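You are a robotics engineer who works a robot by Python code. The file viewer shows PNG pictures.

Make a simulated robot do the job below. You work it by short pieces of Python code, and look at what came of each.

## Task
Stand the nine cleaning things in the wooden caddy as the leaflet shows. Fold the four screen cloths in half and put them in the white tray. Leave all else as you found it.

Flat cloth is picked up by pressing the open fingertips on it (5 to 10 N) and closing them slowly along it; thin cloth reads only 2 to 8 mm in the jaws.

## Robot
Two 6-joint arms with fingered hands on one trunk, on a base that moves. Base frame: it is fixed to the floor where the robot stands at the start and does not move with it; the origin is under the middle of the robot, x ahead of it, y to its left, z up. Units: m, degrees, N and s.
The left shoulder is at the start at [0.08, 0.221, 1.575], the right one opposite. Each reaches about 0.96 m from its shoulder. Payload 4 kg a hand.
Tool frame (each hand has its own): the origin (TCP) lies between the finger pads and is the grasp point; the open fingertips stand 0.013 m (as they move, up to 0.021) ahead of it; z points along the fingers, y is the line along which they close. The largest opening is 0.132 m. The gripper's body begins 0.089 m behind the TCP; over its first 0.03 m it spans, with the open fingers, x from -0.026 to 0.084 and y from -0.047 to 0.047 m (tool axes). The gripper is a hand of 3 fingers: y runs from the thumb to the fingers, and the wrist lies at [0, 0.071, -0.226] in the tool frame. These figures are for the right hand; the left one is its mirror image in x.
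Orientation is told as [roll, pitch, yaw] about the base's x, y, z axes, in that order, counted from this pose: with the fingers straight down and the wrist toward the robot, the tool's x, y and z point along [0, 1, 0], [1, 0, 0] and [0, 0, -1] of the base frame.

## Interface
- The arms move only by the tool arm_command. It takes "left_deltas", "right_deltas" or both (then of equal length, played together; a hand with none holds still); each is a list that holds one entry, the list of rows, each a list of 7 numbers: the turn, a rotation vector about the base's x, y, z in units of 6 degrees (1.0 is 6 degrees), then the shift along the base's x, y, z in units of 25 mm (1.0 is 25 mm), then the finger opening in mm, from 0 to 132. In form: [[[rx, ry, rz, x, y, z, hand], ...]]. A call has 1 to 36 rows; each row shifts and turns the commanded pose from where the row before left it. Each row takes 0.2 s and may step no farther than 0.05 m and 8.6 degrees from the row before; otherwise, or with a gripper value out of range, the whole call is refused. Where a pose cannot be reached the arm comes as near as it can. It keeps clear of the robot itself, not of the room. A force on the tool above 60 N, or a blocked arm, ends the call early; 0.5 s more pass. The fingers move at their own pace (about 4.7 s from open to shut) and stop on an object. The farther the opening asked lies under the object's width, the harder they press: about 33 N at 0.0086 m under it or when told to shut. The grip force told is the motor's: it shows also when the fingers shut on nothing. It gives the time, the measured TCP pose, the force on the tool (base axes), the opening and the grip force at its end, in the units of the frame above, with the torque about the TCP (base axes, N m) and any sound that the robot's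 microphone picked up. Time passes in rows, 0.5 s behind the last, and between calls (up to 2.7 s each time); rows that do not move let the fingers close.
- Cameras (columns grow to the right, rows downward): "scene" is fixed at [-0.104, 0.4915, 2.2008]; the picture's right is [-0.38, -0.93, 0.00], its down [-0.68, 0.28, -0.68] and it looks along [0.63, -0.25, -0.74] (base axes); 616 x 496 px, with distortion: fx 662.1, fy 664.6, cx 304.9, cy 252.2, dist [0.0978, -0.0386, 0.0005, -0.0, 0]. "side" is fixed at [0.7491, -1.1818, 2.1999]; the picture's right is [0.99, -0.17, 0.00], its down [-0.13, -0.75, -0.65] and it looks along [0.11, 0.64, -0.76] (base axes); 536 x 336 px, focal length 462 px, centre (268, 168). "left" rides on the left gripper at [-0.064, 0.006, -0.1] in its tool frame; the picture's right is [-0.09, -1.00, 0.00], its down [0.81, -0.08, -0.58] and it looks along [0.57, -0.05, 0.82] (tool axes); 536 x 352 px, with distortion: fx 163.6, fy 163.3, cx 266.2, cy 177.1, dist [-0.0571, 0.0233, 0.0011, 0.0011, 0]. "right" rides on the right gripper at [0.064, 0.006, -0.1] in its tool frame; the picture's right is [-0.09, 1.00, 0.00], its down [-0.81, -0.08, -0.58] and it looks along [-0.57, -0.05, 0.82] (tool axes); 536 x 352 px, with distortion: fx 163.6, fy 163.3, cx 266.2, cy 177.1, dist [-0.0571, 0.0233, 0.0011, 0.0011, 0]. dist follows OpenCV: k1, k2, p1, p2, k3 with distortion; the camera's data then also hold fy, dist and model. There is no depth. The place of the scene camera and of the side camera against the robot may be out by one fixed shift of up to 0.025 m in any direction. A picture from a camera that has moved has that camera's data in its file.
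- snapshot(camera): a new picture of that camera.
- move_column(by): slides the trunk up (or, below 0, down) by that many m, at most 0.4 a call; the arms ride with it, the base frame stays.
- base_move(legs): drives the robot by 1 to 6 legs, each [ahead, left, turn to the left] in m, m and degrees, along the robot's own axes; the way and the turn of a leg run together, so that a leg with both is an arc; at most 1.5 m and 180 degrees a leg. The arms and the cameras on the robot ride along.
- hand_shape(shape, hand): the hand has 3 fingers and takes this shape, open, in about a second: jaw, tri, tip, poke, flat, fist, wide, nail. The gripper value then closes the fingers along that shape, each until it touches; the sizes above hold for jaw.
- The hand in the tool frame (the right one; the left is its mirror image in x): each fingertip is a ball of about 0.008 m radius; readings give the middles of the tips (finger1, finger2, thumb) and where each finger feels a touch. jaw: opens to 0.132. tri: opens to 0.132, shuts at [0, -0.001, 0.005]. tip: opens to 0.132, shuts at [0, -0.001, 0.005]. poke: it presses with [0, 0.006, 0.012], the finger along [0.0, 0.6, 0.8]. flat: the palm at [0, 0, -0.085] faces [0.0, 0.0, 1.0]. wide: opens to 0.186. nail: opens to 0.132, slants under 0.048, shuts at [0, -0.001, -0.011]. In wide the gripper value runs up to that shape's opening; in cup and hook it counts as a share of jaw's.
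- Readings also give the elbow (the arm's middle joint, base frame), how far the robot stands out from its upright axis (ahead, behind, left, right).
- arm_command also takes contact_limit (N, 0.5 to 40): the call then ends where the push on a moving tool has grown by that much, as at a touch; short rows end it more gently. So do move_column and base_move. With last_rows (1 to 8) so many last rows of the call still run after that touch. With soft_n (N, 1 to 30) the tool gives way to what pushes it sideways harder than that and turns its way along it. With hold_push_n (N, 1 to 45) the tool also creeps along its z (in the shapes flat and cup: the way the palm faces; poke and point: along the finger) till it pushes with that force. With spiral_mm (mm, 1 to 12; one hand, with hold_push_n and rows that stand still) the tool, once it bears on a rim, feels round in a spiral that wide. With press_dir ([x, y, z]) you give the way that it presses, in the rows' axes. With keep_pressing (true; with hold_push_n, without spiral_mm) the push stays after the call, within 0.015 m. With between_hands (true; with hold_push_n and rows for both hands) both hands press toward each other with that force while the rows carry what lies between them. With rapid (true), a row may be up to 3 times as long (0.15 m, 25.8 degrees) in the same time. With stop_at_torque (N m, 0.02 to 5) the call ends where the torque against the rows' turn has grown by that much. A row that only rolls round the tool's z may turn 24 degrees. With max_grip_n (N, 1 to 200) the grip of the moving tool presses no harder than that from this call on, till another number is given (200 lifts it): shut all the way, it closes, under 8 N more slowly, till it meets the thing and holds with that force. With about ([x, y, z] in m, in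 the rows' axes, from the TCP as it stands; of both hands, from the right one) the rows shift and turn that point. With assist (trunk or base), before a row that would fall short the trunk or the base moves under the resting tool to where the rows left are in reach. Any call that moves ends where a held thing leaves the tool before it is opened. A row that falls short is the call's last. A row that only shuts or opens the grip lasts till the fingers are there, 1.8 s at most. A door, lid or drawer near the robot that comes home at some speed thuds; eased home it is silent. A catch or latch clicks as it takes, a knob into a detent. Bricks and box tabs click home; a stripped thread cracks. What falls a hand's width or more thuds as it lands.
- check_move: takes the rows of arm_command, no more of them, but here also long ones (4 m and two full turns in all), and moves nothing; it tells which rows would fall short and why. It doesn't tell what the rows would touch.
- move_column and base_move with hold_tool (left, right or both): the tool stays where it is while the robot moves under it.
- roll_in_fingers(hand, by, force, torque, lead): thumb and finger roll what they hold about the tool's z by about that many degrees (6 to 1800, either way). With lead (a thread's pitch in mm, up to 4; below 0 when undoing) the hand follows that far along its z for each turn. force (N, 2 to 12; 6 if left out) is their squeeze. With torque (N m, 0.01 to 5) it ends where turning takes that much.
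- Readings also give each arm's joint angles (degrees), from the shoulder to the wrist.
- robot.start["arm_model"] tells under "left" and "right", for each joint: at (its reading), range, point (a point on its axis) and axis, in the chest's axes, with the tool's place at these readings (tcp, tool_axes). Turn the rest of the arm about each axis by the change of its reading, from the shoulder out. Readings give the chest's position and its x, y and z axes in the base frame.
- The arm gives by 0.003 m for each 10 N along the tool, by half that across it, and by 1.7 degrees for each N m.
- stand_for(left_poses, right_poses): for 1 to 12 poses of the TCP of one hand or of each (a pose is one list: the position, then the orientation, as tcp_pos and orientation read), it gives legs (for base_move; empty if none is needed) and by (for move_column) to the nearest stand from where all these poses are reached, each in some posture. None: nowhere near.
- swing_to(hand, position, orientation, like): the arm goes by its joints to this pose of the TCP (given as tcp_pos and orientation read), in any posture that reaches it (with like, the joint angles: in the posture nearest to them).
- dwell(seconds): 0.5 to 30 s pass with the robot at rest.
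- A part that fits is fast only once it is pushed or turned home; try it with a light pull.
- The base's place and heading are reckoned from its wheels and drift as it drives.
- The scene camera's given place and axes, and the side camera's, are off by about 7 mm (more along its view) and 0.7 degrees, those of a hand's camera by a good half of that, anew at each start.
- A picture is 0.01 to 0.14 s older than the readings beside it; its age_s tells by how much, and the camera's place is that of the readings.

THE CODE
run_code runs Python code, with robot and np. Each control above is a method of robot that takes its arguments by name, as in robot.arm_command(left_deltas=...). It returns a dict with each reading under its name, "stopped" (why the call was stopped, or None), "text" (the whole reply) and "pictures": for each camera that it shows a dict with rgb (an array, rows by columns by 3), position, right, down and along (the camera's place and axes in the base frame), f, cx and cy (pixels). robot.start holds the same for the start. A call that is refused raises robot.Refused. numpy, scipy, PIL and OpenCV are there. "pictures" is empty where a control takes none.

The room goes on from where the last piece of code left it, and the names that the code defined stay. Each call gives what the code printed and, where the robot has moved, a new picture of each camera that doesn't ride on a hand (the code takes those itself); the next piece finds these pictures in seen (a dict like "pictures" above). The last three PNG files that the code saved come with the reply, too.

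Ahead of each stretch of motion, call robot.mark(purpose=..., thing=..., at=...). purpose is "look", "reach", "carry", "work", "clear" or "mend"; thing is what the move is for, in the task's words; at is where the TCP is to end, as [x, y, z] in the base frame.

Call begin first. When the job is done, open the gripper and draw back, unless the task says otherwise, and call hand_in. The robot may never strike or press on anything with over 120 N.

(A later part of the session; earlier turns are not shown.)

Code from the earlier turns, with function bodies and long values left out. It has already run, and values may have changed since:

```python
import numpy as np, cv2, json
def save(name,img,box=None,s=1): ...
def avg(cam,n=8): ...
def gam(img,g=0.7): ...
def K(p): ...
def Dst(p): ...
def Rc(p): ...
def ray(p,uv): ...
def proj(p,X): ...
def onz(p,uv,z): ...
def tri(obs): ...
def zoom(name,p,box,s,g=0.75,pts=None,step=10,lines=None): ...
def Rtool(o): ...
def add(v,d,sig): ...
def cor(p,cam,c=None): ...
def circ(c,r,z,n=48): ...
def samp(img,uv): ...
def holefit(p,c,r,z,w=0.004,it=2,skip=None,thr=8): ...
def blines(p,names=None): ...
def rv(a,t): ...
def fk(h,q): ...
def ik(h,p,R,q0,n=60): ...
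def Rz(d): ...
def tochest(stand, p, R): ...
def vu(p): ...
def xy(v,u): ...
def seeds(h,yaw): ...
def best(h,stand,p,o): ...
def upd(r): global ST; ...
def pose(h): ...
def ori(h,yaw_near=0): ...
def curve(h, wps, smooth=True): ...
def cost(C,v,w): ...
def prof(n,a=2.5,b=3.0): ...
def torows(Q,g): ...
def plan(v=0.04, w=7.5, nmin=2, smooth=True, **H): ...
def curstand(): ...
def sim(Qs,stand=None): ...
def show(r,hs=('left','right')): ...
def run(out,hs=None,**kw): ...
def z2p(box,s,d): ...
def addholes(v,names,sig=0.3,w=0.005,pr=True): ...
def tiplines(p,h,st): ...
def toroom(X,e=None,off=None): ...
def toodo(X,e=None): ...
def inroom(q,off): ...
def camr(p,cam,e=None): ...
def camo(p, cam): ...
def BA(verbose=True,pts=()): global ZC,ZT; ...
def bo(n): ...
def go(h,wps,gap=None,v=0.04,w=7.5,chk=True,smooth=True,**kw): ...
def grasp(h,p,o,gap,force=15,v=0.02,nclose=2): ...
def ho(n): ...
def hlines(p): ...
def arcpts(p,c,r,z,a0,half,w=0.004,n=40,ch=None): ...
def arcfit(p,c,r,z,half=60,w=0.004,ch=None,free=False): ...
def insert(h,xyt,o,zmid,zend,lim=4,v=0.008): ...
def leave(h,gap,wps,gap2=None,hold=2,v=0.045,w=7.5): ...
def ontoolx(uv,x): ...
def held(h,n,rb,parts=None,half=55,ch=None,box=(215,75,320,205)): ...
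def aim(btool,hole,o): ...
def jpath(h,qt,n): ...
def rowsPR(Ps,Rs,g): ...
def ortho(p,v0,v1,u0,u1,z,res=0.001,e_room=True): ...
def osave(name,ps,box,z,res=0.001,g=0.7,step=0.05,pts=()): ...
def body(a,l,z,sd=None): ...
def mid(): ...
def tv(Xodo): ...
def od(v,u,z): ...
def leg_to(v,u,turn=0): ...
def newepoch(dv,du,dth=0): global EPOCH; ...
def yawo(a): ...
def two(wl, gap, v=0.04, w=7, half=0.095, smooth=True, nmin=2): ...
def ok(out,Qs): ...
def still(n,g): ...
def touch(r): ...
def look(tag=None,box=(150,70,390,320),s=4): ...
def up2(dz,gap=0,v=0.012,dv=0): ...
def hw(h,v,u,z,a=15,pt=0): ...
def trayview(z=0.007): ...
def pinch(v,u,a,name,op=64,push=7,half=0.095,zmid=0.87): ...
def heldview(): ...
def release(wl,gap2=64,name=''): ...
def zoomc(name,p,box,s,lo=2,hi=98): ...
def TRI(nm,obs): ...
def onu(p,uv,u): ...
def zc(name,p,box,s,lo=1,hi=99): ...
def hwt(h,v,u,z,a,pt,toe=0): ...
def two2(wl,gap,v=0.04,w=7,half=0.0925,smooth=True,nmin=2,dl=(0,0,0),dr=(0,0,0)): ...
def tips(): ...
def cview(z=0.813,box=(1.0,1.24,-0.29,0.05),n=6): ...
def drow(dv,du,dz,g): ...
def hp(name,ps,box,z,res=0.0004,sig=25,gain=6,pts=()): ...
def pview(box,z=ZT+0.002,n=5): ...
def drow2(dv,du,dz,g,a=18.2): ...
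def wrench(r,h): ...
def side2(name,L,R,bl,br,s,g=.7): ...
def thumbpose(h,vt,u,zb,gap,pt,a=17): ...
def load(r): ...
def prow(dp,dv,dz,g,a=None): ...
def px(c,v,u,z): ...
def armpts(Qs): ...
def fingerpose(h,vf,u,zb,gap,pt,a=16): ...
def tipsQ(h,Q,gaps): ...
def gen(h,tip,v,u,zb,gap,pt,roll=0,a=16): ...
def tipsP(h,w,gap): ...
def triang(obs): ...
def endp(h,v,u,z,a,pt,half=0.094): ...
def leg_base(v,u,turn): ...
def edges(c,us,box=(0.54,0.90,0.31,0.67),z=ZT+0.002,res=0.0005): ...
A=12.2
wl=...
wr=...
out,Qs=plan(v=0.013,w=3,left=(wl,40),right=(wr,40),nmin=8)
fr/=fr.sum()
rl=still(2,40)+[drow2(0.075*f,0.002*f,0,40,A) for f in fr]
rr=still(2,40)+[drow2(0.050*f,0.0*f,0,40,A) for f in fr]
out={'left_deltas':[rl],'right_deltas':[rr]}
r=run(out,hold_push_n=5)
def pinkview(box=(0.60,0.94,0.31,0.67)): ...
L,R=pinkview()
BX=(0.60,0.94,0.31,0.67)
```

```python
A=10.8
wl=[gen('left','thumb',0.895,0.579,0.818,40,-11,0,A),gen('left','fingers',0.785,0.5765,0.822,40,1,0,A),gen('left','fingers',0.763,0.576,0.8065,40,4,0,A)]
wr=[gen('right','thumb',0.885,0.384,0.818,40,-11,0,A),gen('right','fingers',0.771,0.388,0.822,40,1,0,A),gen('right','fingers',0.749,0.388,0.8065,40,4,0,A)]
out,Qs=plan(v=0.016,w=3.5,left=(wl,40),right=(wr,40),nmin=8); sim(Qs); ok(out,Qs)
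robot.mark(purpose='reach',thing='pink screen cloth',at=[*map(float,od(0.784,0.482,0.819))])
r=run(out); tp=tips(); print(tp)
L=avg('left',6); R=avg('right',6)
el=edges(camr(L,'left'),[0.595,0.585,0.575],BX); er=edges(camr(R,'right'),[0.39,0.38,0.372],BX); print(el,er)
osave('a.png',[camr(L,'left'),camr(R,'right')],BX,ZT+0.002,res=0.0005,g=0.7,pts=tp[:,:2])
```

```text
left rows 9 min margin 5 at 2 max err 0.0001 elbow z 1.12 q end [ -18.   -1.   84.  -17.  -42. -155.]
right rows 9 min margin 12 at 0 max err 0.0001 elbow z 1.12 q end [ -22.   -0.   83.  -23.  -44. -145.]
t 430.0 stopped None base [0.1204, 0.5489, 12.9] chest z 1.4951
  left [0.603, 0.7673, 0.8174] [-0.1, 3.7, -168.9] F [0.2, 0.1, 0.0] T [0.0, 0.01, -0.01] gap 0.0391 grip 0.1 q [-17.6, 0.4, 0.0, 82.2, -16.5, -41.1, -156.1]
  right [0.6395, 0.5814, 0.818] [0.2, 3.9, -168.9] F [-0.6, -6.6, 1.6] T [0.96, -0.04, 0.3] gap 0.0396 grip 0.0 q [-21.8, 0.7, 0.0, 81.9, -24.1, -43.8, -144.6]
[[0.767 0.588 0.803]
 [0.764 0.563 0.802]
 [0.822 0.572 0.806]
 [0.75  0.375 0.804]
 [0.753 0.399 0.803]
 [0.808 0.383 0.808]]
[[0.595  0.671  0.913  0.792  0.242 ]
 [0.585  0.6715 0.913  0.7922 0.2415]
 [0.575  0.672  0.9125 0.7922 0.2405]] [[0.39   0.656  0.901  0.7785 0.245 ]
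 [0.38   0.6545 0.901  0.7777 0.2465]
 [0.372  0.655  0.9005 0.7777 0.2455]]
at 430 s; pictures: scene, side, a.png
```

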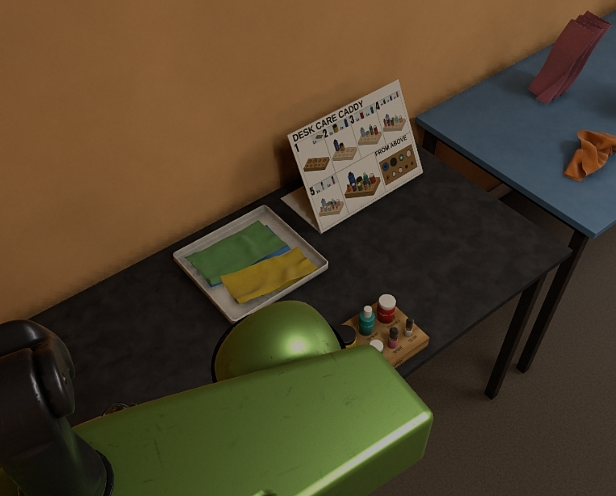

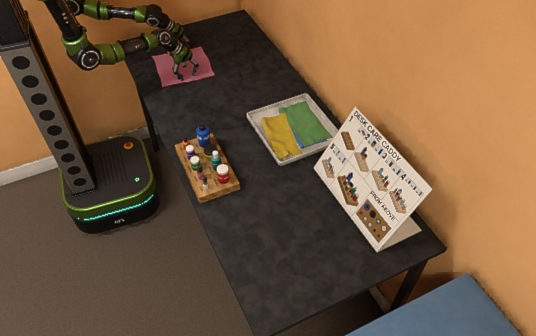

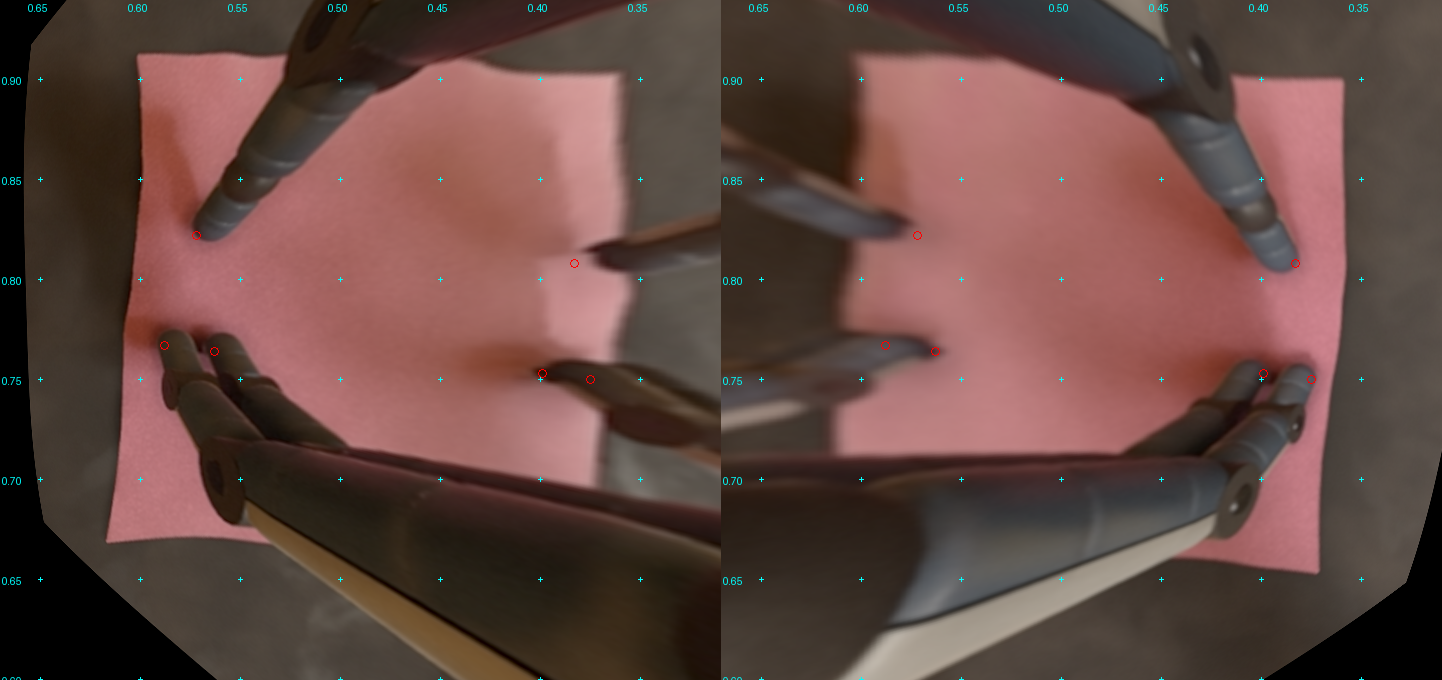

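```python
fr=np.array([.06,.13,.155,.155,.155,.155,.13,.06])
rl=[drow2(0.001,0,-0.0025,40,A)]+still(1,40)+[drow2(0.033*f,0,0,40,A) for f in fr]+still(1,40)
rr=[drow2(0.001,0,-0.0033,40,A)]+still(1,40)+[drow2(0.033*f,0,0,40,A) for f in fr]+still(1,40)
robot.mark(purpose='work',thing='pink screen cloth',at=[*map(float,od(0.82,0.48,0.816))])
r=run({'left_deltas':[rl],'right_deltas':[rr]})
L,R=pinkview()
print(edges(camr(L,'left'),[0.595,0.585,0.575],BX)); print(edges(camr(R,'right'),[0.39,0.38,0.372],BX))
```

```text
t 432.8 stopped None base [0.1204, 0.5489, 12.9] chest z 1.4951
  left [0.6353, 0.7728, 0.8165] [-0.1, 3.3, -168.9] F [-4.3, -1.1, 5.4] T [0.01, 0.1, 0.05] gap 0.0396 grip 5.9 q [-16.4, 6.0, 0.0, 75.5, -15.4, -40.0, -157.6]
  right [0.6721, 0.5884, 0.8172] [0.0, 3.5, -168.8] F [-5.6, -8.6, 8.7] T [1.09, 0.14, 0.41] gap 0.0413 grip 0.1 q [-19.8, 6.1, 0.0, 75.4, -22.3, -42.3, -147.0]
[[0.793 0.586 0.801]
 [0.802 0.561 0.802]
 [0.851 0.568 0.807]
 [0.784 0.373 0.803]
 [0.781 0.397 0.801]
 [0.841 0.381 0.807]]
[[0.595  0.6815 0.914  0.7978 0.2325]
 [0.585  0.683  0.914  0.7985 0.231 ]
 [0.575  0.6845 0.9135 0.799  0.229 ]]
[[0.39   0.6815 0.9015 0.7915 0.22  ]
 [0.38   0.6815 0.9015 0.7915 0.22  ]
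 [0.372  0.681  0.9015 0.7912 0.2205]]
at 433 s; pictures: scene, side, a.png, b.png
```

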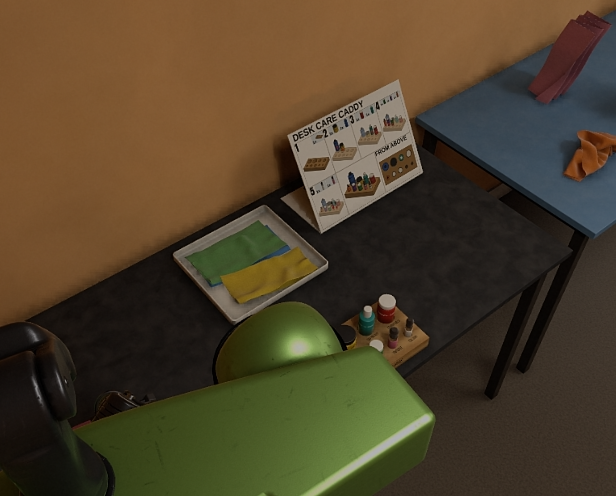

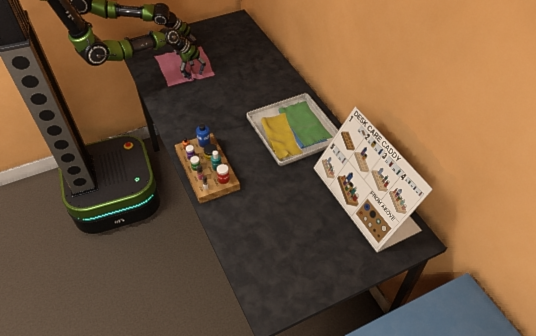

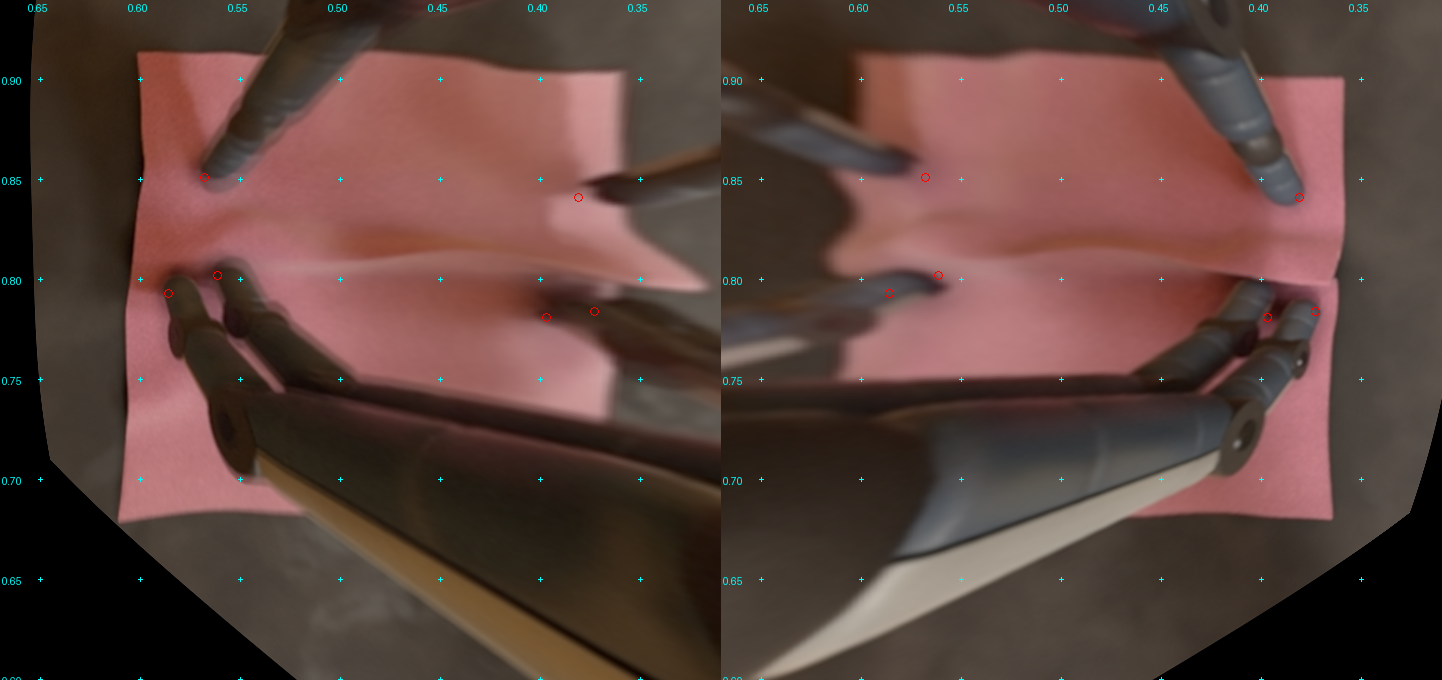

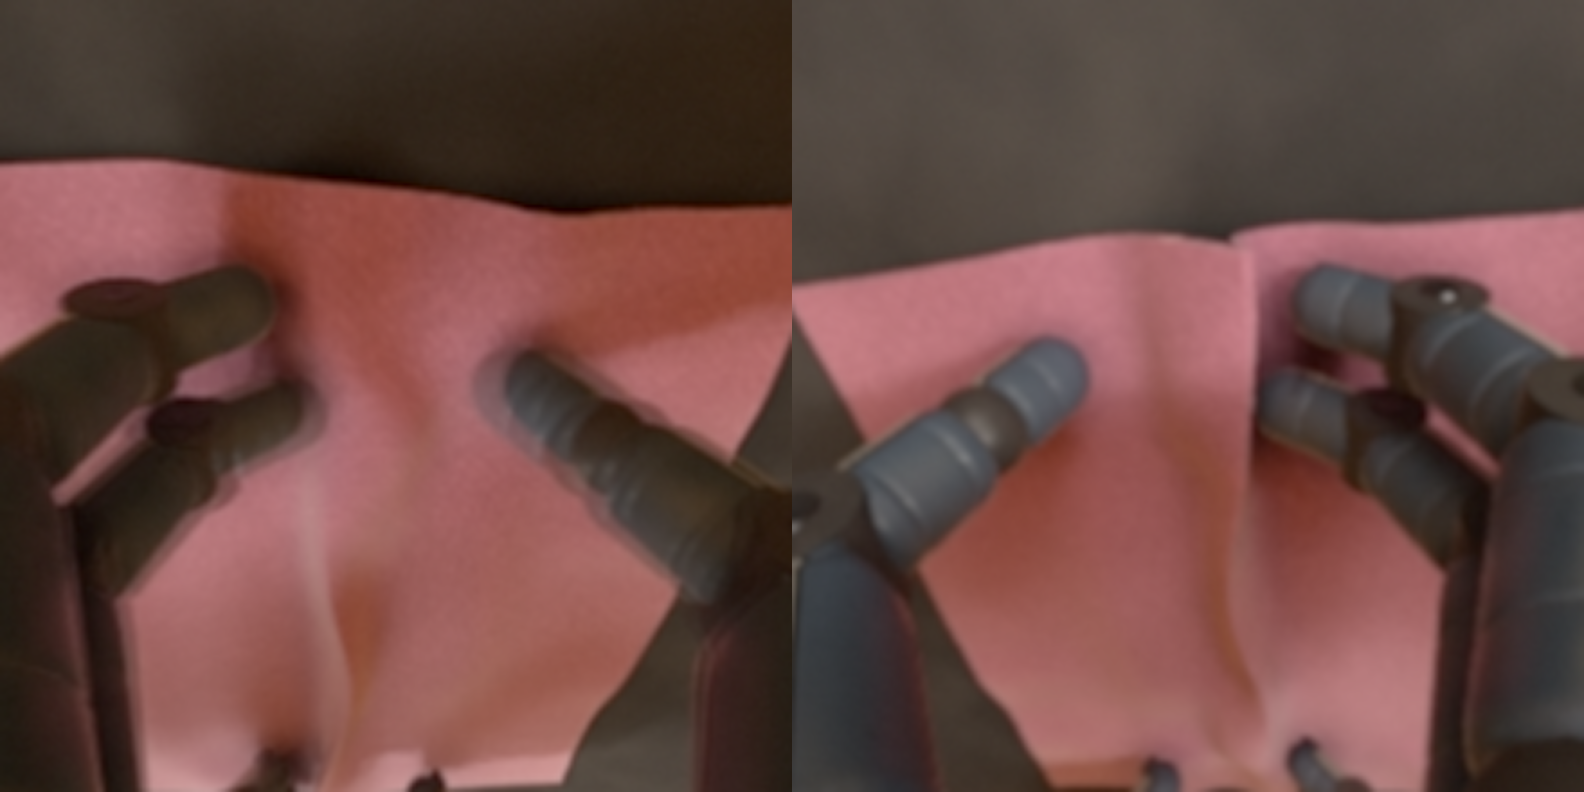

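```python
r=run({'left_deltas':[[drow2(-0.002,0,0.006,40,A),drow2(-0.004,0,0.010,40,A)]],'right_deltas':[[drow2(-0.002,0,0.006,40,A),drow2(-0.004,0,0.010,40,A)]]})
A=12
wl=[gen('left','fingers',0.715,0.578,0.822,64,7,0,A),gen('left','fingers',0.695,0.579,0.8035,64,8,0,A)]
wr=[gen('right','fingers',0.712,0.391,0.822,64,7,0,A),gen('right','fingers',0.692,0.392,0.8035,64,8,0,A)]
out,Qs=plan(v=0.016,w=3.5,left=(wl,64),right=(wr,64),nmin=8); sim(Qs); ok(out,Qs)
robot.mark(purpose='mend',thing='pink screen cloth',at=[*map(float,od(0.70,0.485,0.821))])
r=run(out); print(tips())
fr=np.array([.06,.13,.155,.155,.155,.155,.13,.06])
rl=still(2,64)+[drow2(-0.028*f,0,0,64,A) for f in fr]; rr=still(2,64)+[drow2(-0.036*f,0,0,64,A) for f in fr]
r=run({'left_deltas':[rl],'right_deltas':[rr]},hold_push_n=4)
L,R=pinkview()
print(edges(camr(L,'left'),[0.60,0.595,0.585,0.575],BX)); print(edges(camr(R,'right'),[0.39,0.38,0.372],BX))
```

```text
t 434.6 stopped None base [0.1204, 0.5489, 12.9] chest z 1.4951
  left [0.631, 0.7725, 0.8296] [0.0, 3.8, -169.0] F [0.2, -0.1, -0.2] T [0.02, 0.01, 0.0] gap 0.0396 grip 0.2 q [-16.5, 4.1, 0.0, 80.0, -14.8, -42.1, -158.4]
  right [0.6675, 0.5865, 0.8301] [0.2, 3.8, -168.9] F [-0.9, -6.5, 0.9] T [0.95, -0.09, 0.32] gap 0.0396 grip 0.2 q [-20.2, 4.3, 0.0, 79.9, -22.1, -44.7, -147.6]
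left rows 9 min margin 14 at 0 max err 0.0000 elbow z 1.12 q end [ -23.  -11.   93.  -26.  -39. -144.]
right rows 9 min margin 24 at 0 max err 0.0000 elbow z 1.12 q end [ -26.   -9.   91.  -30.  -42. -138.]
t 437.1 stopped None base [0.1204, 0.5489, 12.9] chest z 1.4952
  left [0.5445, 0.7544, 0.8227] [-0.1, 7.8, -167.7] F [0.1, -0.5, 0.3] T [0.07, 0.02, 0.03] gap 0.0631 grip 0.1 q [-22.1, -10.3, 0.0, 92.8, -25.1, -39.4, -145.5]
  right [0.5915, 0.5735, 0.8224] [0.0, 8.1, -167.5] F [-0.1, -6.2, 1.6] T [0.88, 0.06, 0.39] gap 0.0634 grip 0.2 q [-26.2, -8.2, 0.0, 90.7, -30.3, -41.7, -137.8]
[[0.695 0.592 0.804]
 [0.695 0.567 0.804]
 [0.775 0.576 0.816]
 [0.691 0.38  0.803]
 [0.693 0.405 0.803]
 [0.772 0.388 0.816]]
t 439.8 stopped None base [0.1205, 0.5489, 12.9] chest z 1.4953
  left [0.5211, 0.748, 0.8207] [0.0, 7.8, -167.8] F [6.1, 0.9, 8.3] T [-0.01, 0.27, 0.02] gap 0.0626 grip 0.1 q [-24.0, -13.6, 0.0, 95.3, -27.2, -39.5, -142.4]
  right [0.5595, 0.5674, 0.8205] [-0.1, 8.2, -167.4] F [4.4, -6.2, 8.1] T [0.85, 0.24, 0.41] gap 0.0624 grip 0.0 q [-29.2, -12.4, 0.0, 94.1, -33.1, -42.5, -133.5]
[[0.672 0.592 0.803]
 [0.671 0.567 0.802]
 [0.75  0.576 0.814]
 [0.659 0.383 0.802]
 [0.66  0.406 0.802]
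 [0.739 0.391 0.814]]
[[0.6    0.664  0.91   0.787  0.246 ]
 [0.595  0.6655 0.9105 0.788  0.245 ]
 [0.585  0.6815 0.91   0.7958 0.2285]
 [0.575  0.6785 0.91   0.7942 0.2315]]
[[0.39   0.668  0.8985 0.7832 0.2305]
 [0.38   0.6635 0.8985 0.781  0.235 ]
 [0.372  0.6595 0.899  0.7792 0.2395]]
at 440 s; pictures: scene, side, a.png, b.png
```

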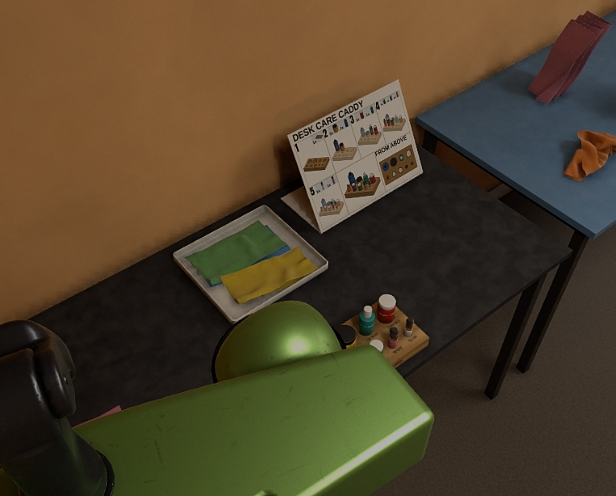

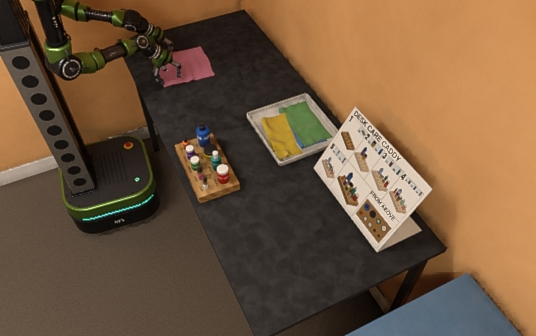

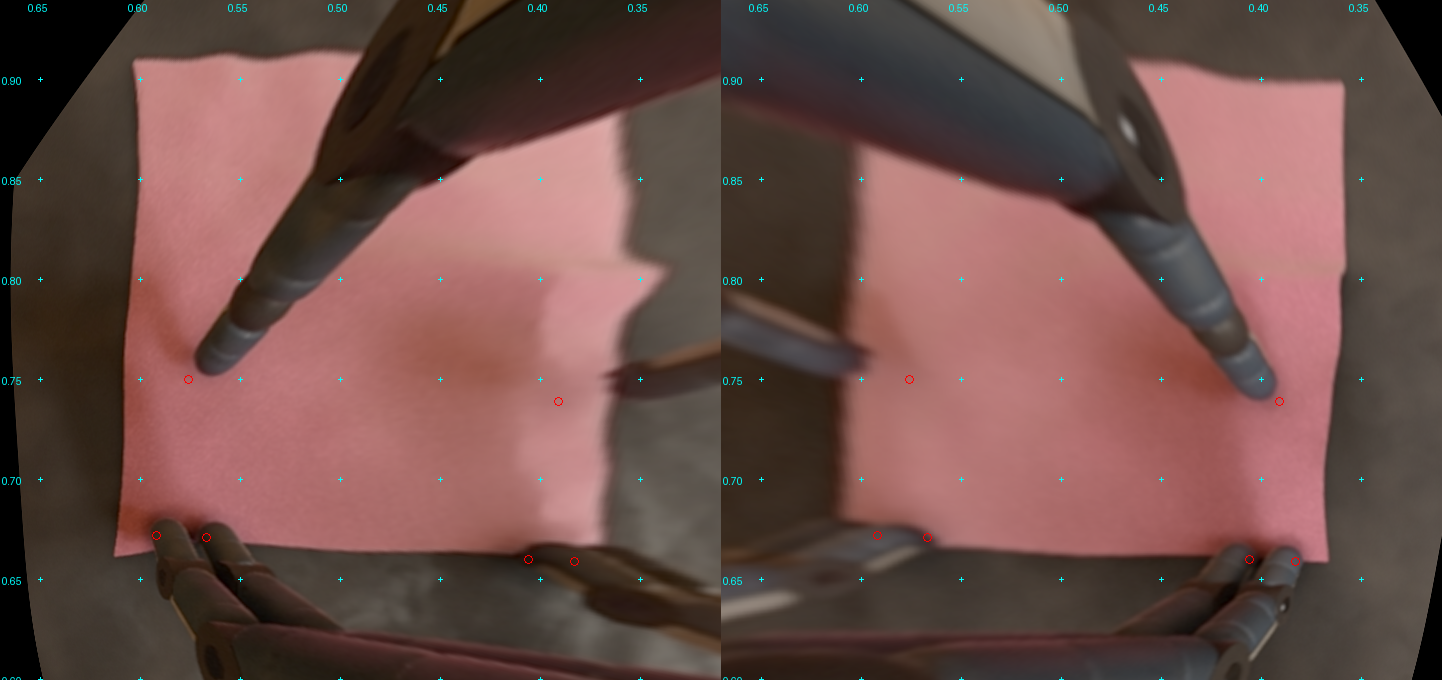

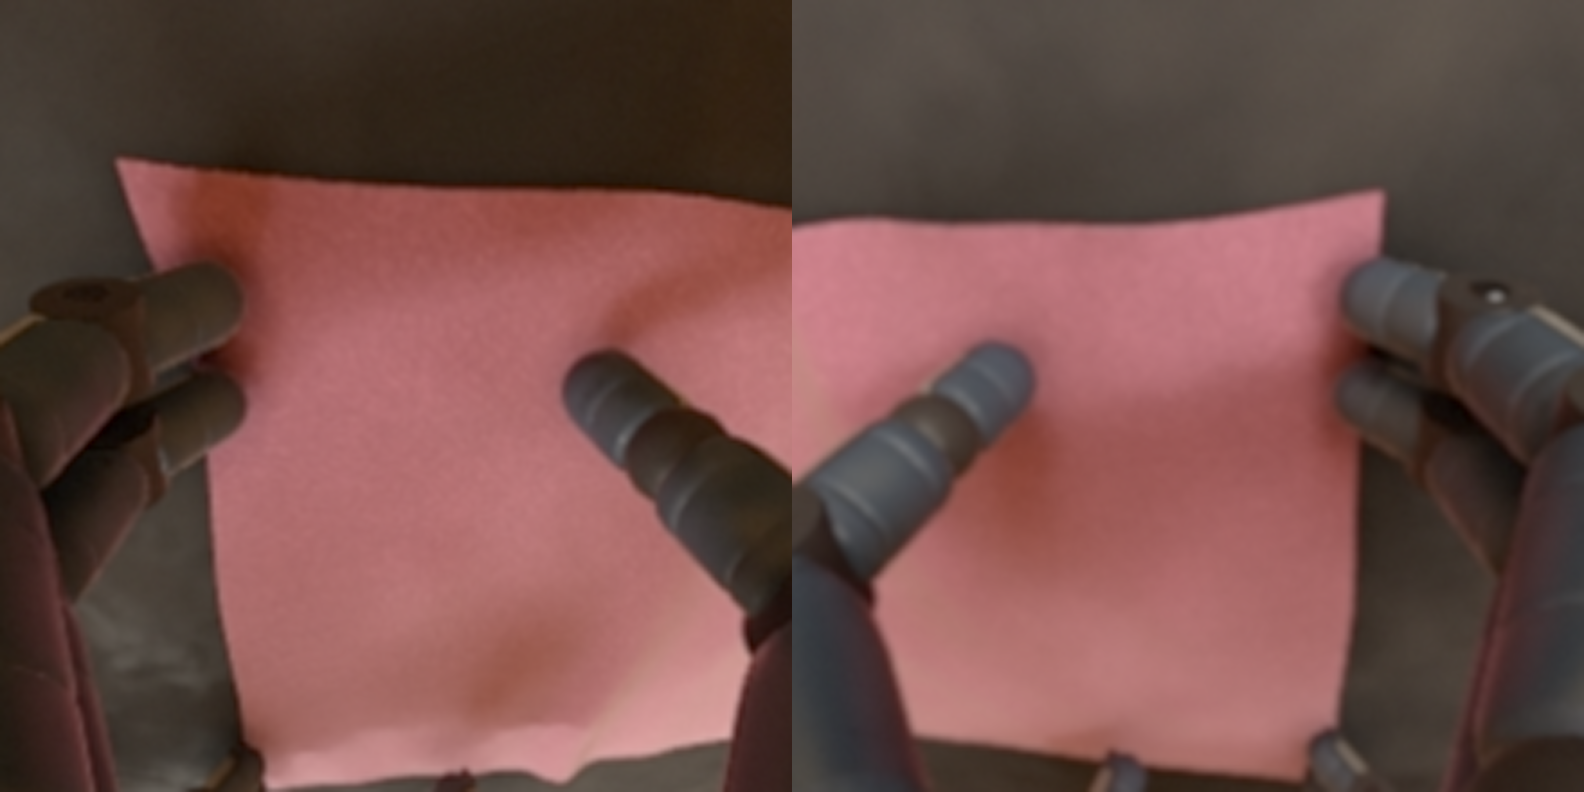

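```python
rr=[drow2(0.003,0,0.006,64,A),drow2(0.004,0,0.003,64,A),drow2(0.011,0,0,64,A),drow2(0.006,0,-0.004,64,A),drow2(0,0,-0.004,64,A)]+[drow2(-0.002,0,-0.0005,64,A)]+[drow2(-0.0045,0,0,64,A)]*4+[drow2(-0.002,0,0,64,A)]
r=run({'right_deltas':[rr]})
L,R=pinkview()
print(edges(camr(L,'left'),[0.60,0.595],BX)); print(edges(camr(R,'right'),[0.43,0.42,0.372,0.37],BX))
```

```text
t 442.6 stopped None base [0.1204, 0.549, 12.9] chest z 1.4951
  right [0.5604, 0.5676, 0.8205] [-0.1, 8.2, -167.5] F [2.2, -5.2, 4.8] T [0.84, 0.1, 0.35] gap 0.0634 grip 0.1 q [-29.1, -12.2, 0.0, 94.0, -33.0, -42.5, -133.5]
[[0.669 0.591 0.802]
 [0.666 0.568 0.802]
 [0.748 0.576 0.813]
 [0.659 0.383 0.802]
 [0.66  0.407 0.802]
 [0.74  0.391 0.814]]
[[0.6    0.6615 0.814  0.7377 0.1525]
 [0.595  0.663  0.904  0.7835 0.241 ]]
[[0.43   0.6525 0.8955 0.774  0.243 ]
 [0.42   0.666  0.8925 0.7792 0.2265]
 [0.372  0.6405 0.8865 0.7635 0.246 ]
 [0.37   0.6415 0.8865 0.764  0.245 ]]
at 443 s; pictures: scene, side, a.png, b.png
```

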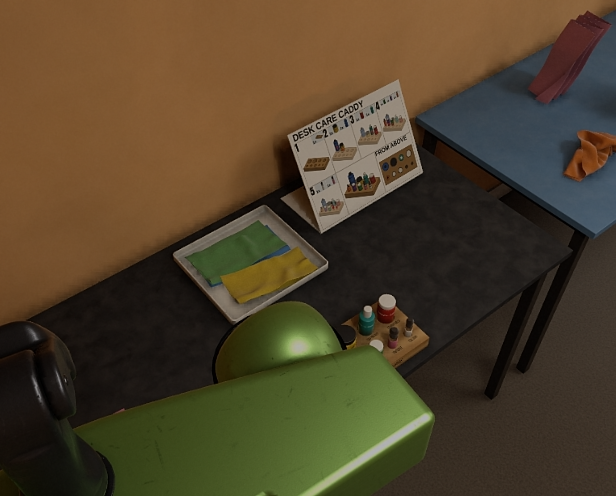

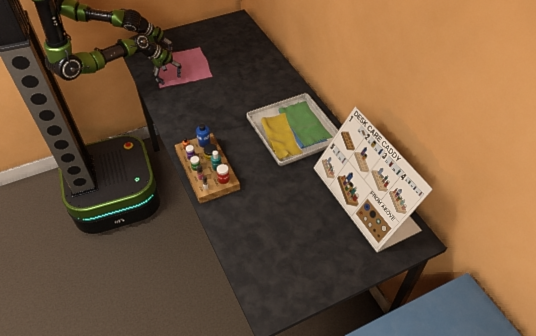

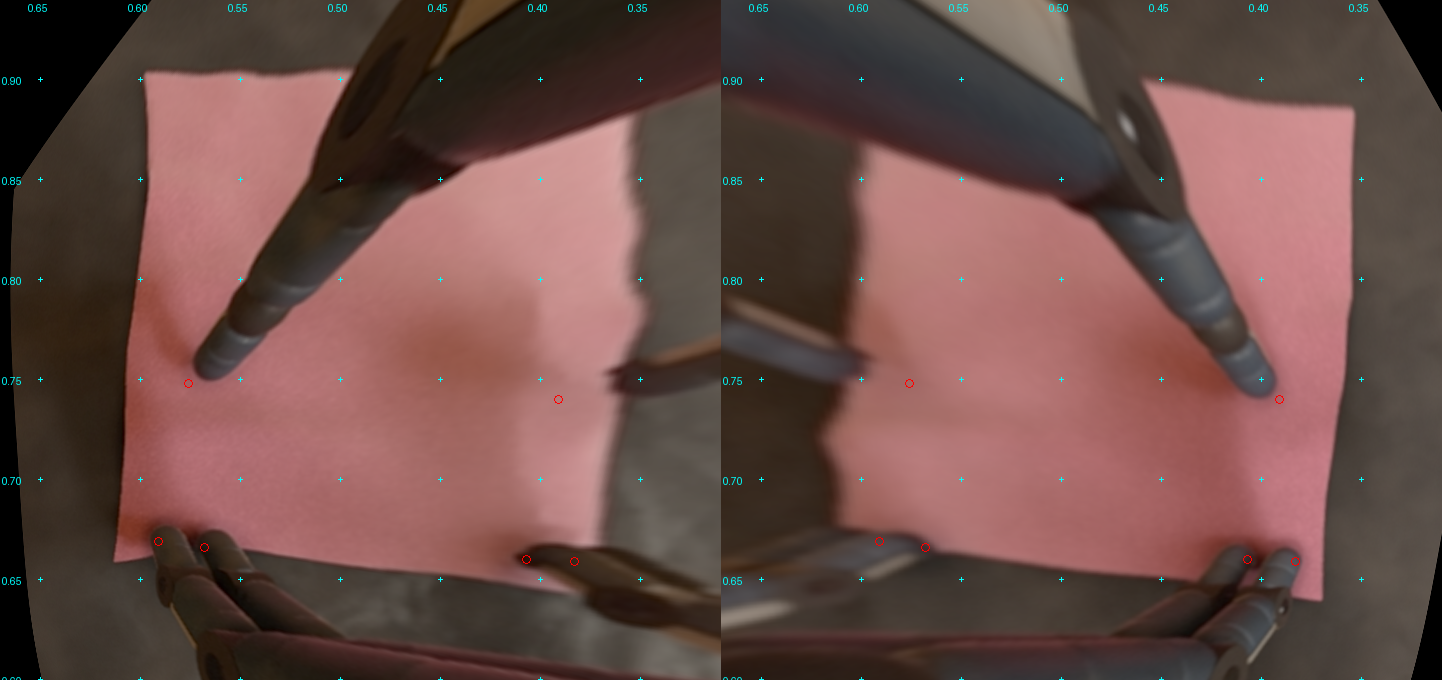

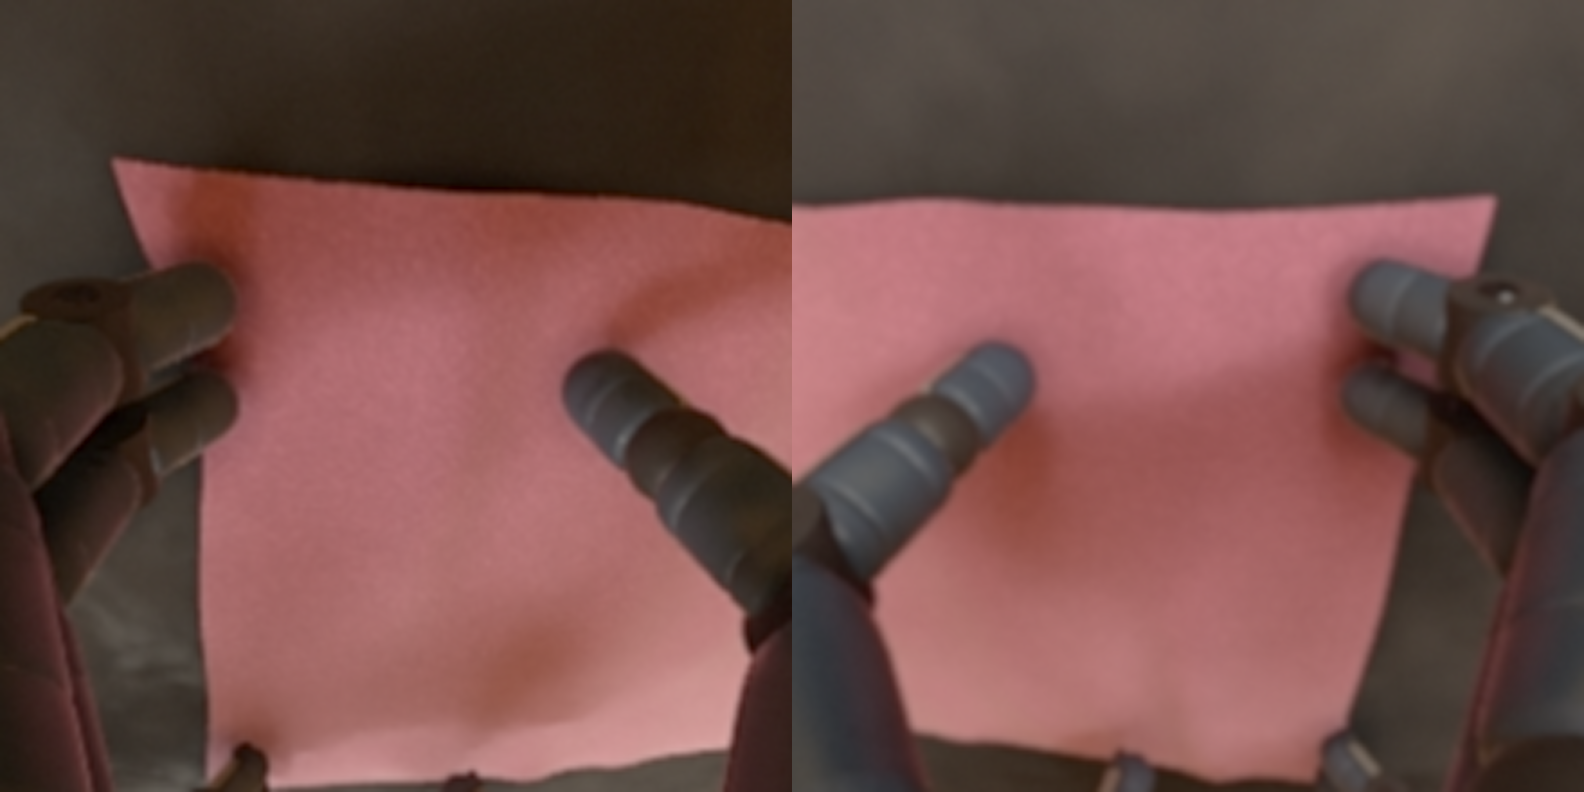

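```python
A=9.8
wl=[gen('left','fingers',0.672,0.579,0.819,64,7,0,11.5),hwt('left',0.765,0.574,0.834,A,1.5,0),hwt('left',0.7827,0.573,0.823,A,0.4,0)]
wr=[gen('right','fingers',0.662,0.394,0.819,64,7,0,11.5),hwt('right',0.748,0.387,0.834,A,1.5,0),hwt('right',0.7655,0.385,0.822,A,0.3,0)]
out,Qs=plan(v=0.015,w=3.5,left=(wl,64),right=(wr,64),nmin=8); sim(Qs); ok(out,Qs)
for k in out: out[k][0]+=still(2,64)
robot.mark(purpose='reach',thing='pink screen cloth',at=[*map(float,od(0.774,0.479,0.816))])
r=run(out); touch(r)
BASE={h:(np.array(r[h+'_mean force']),np.array(r[h+'_torque'])) for h in('left','right')}
L,R=pinkview()
print(edges(camr(L,'left'),[0.59,0.585,0.575,0.565],BX)); print(edges(camr(R,'right'),[0.395,0.385,0.375],BX))
```

```text
left rows 9 min margin 14 at 9 max err 0.0001 elbow z 1.12 q end [ -18.    0.   84.  -14.  -46. -158.]
right rows 9 min margin 25 at 9 max err 0.0001 elbow z 1.12 q end [ -22.    0.   84.  -21.  -48. -147.]
t 445.7 stopped None base [0.1204, 0.5489, 12.9] chest z 1.4951
  left [0.5928, 0.7634, 0.8197] [-0.2, 1.0, -169.6] F [-0.5, -0.3, 0.1] T [0.04, -0.1, 0.0] gap 0.0636 grip 0.0 q [-17.8, 0.2, 0.0, 83.5, -14.3, -44.5, -158.3]
  right [0.6252, 0.577, 0.8202] [-0.1, 0.4, -169.8] F [-1.3, -6.5, 2.3] T [0.94, -0.14, 0.27] gap 0.0636 grip 0.1 q [-21.7, 0.1, 0.0, 83.8, -21.2, -48.0, -146.2]
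{'left_mean force': [-0.35, -0.16, 0.22], 'left_fingertips': [[-0.0114, 0.0403, 0.0054], [0.012, 0.0406, 0.0052], [-0.0005, -0.0411, 0.0045]], 'right_mean force': [-1.33, -6.58, 1.89], 'right_fingertips': [[0.0123, 0.0398, 0.0069], [-0.0121, 0.0403, 0.0053], [-0.0002, -0.041, 0.0039]]}
[[0.743 0.588 0.806]
 [0.741 0.565 0.806]
 [0.823 0.57  0.808]
 [0.723 0.376 0.805]
 [0.725 0.401 0.807]
 [0.805 0.381 0.809]]
[[0.59   0.665  0.9035 0.7842 0.2385]
 [0.585  0.666  0.9035 0.7847 0.2375]
 [0.575  0.667  0.9025 0.7847 0.2355]
 [0.565  0.6675 0.9025 0.785  0.235 ]]
[[0.395  0.6425 0.8875 0.765  0.245 ]
 [0.385  0.641  0.8865 0.7637 0.2455]
 [0.375  0.6395 0.886  0.7627 0.2465]]
at 446 s; pictures: scene, side, a.png, b.png
```

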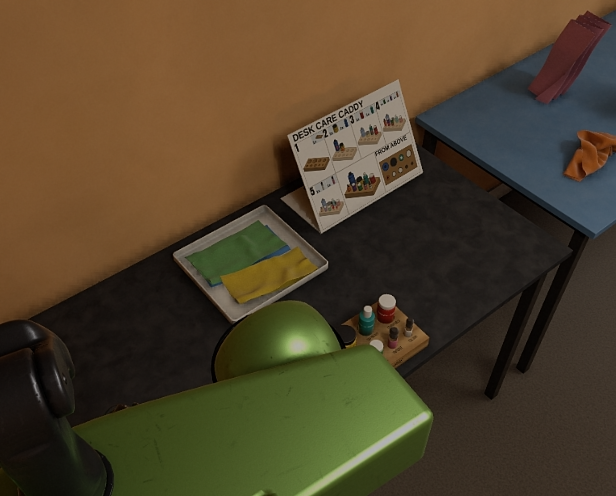

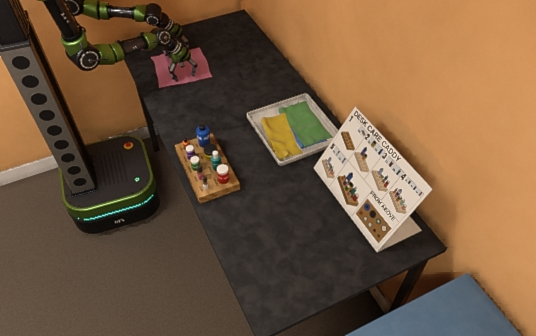

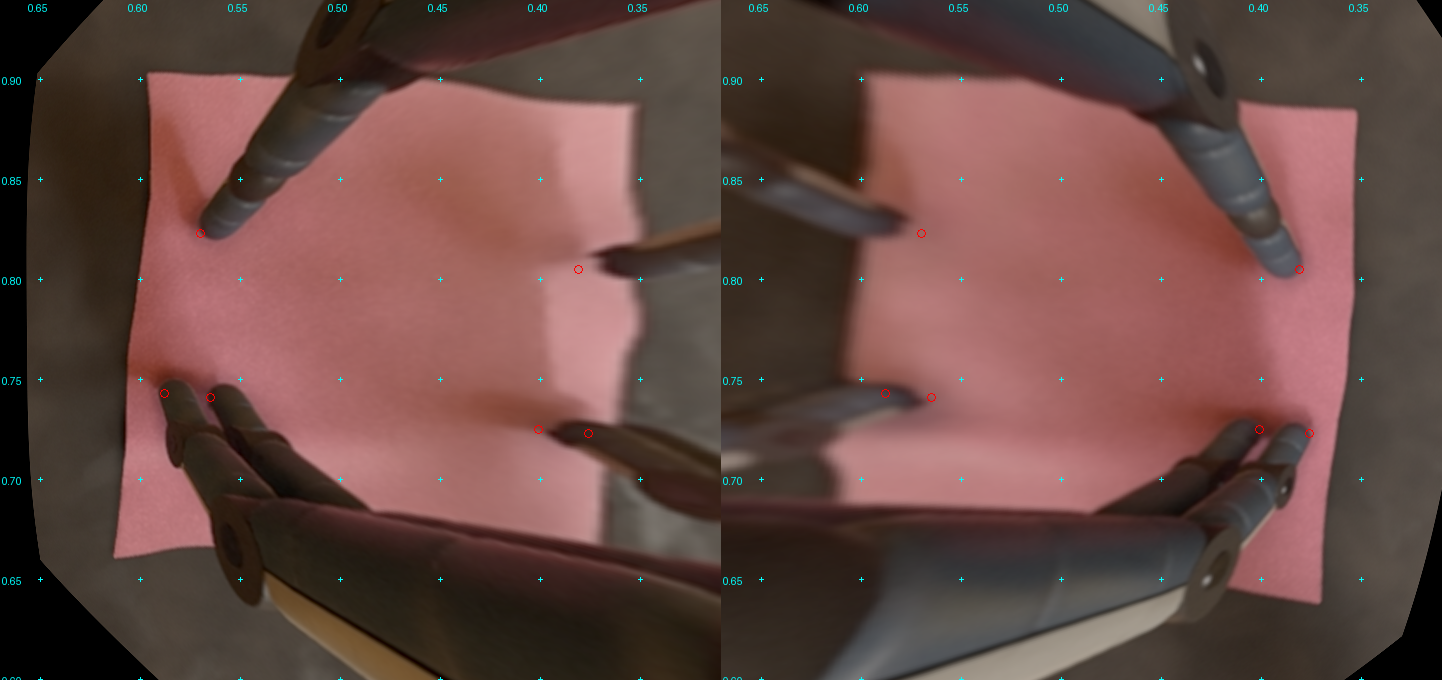

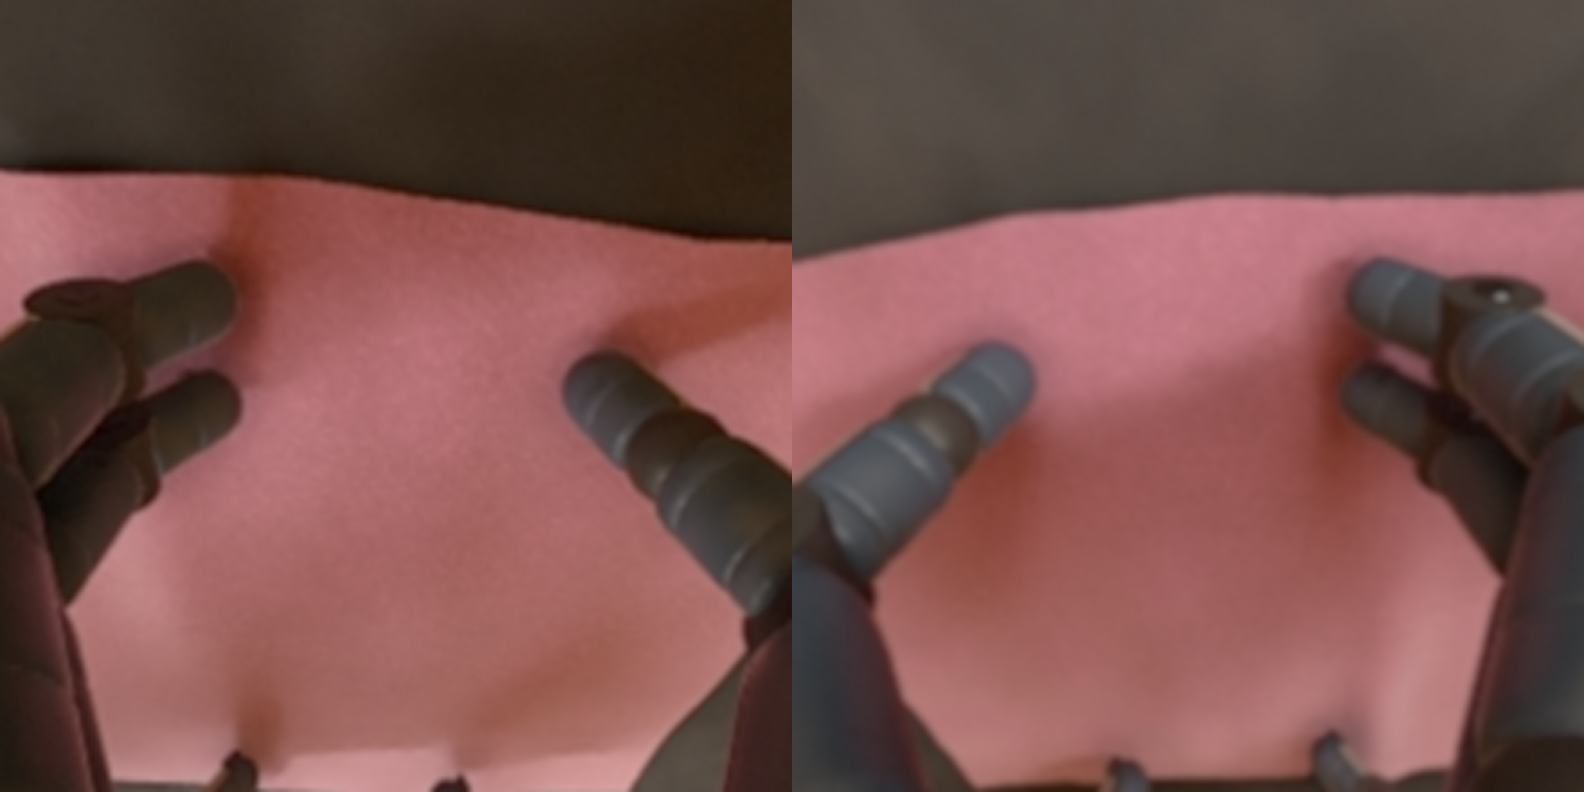

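```python
robot.mark(purpose='work',thing='pink screen cloth',at=[*map(float,od(0.773,0.479,0.814))])
r=run({'left_deltas':[[prow(-0.9,-0.001,-0.003,64),drow(0,0,-0.002,64)]+still(4,64)],'right_deltas':[[prow(-1.1,-0.0008,-0.003,64),drow(0,0,-0.003,64)]+still(4,64)]},hold_push_n=7.5)
o=load(r); print(tips())
```

```text
t 447.3 stopped None base [0.1204, 0.5489, 12.9] chest z 1.4951
  left [0.5922, 0.7629, 0.8149] [-0.2, -0.3, -169.7] F [-1.5, 1.7, 7.1] T [-0.06, 0.17, -0.03] gap 0.0638 grip 0.1 q [-17.6, 1.2, 0.0, 81.7, -13.5, -45.0, -159.0]
  right [0.6247, 0.5768, 0.8148] [-0.1, -0.7, -169.7] F [-2.6, -8.2, 8.3] T [0.98, -0.21, 0.23] gap 0.0634 grip 0.1 q [-21.3, 1.0, 0.0, 82.0, -20.3, -48.0, -146.8]
left N thumb 0.1 fingers 6.8  Fv -0.8  tips y [ 0.0403  0.0406 -0.0411] z [0.0054 0.0052 0.0045]
right N thumb 4.4 fingers 2.0  Fv -1.5  tips y [ 0.0409  0.0403 -0.0399] z [0.0049 0.0053 0.004 ]
[[0.742 0.588 0.802]
 [0.74  0.564 0.802]
 [0.822 0.57  0.802]
 [0.721 0.376 0.802]
 [0.724 0.4   0.802]
 [0.803 0.381 0.802]]
at 447 s; pictures: scene, side
```

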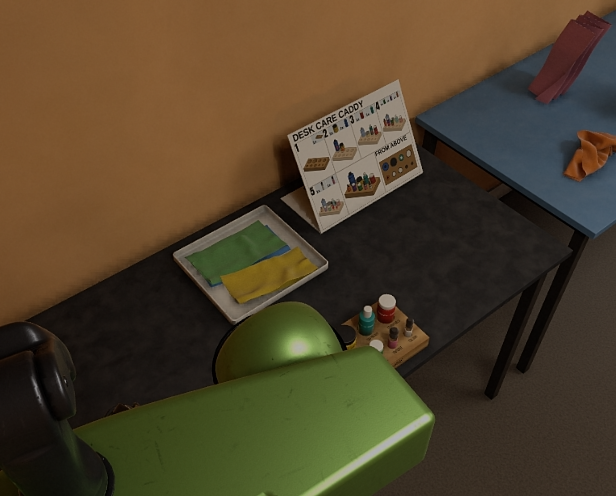

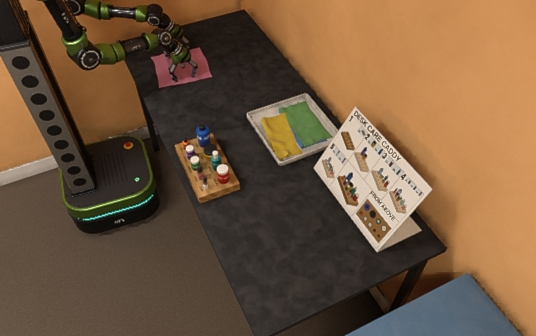

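```python
rl=[prow(0.15,0,0,64)]+still(1,64)+still(3,0); rr=[prow(0.65,0,0,64)]+still(1,64)+still(3,0)
r=run({'left_deltas':[rl],'right_deltas':[rr]},hold_push_n=7.3); touch(r)
L,R=pinkview()
print(edges(camr(L,'left'),[0.595,0.585,0.575],BX)); print(edges(camr(R,'right'),[0.395,0.385,0.375],BX))
```

```text
t 451.6 stopped None base [0.1204, 0.5489, 12.9] chest z 1.4952
  left [0.5912, 0.7627, 0.8121] [-0.1, 0.0, -169.6] F [-3.1, -0.5, 7.7] T [0.06, 0.12, 0.01] gap 0.007 grip 24.6 q [-17.7, 1.0, 0.0, 81.3, -13.9, -44.1, -158.5]
  right [0.6241, 0.5775, 0.8135] [-0.3, -0.2, -169.7] F [-2.7, -6.4, 8.2] T [1.03, -0.14, 0.28] gap 0.0125 grip 25.4 q [-21.5, 0.8, 0.0, 81.8, -20.7, -47.3, -146.2]
{'left_mean force': [-1.68, -0.3, 6.73], 'left_fingertips': [[-0.012, 0.0122, 0.0027], [0.0116, 0.0098, 0.0032], [0.0004, 0.0055, -0.0021]], 'right_mean force': [-1.61, -6.88, 6.61], 'right_fingertips': [[0.0124, 0.0056, 0.0003], [-0.0117, -0.0002, 0.0029], [-0.0002, -0.0106, -0.0001]]}
[[0.769 0.586 0.801]
 [0.77  0.562 0.801]
 [0.775 0.573 0.806]
 [0.756 0.374 0.805]
 [0.764 0.397 0.803]
 [0.773 0.385 0.806]]
[[0.595  0.6665 0.876  0.7712 0.2095]
 [0.585  0.668  0.8765 0.7722 0.2085]
 [0.575  0.6685 0.8765 0.7725 0.208 ]]
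[[0.395  0.652  0.86   0.756  0.208 ]
 [0.385  0.6515 0.858  0.7548 0.2065]
 [0.375  0.651  0.8565 0.7537 0.2055]]
at 452 s; pictures: scene, side, a.png, b.png
```

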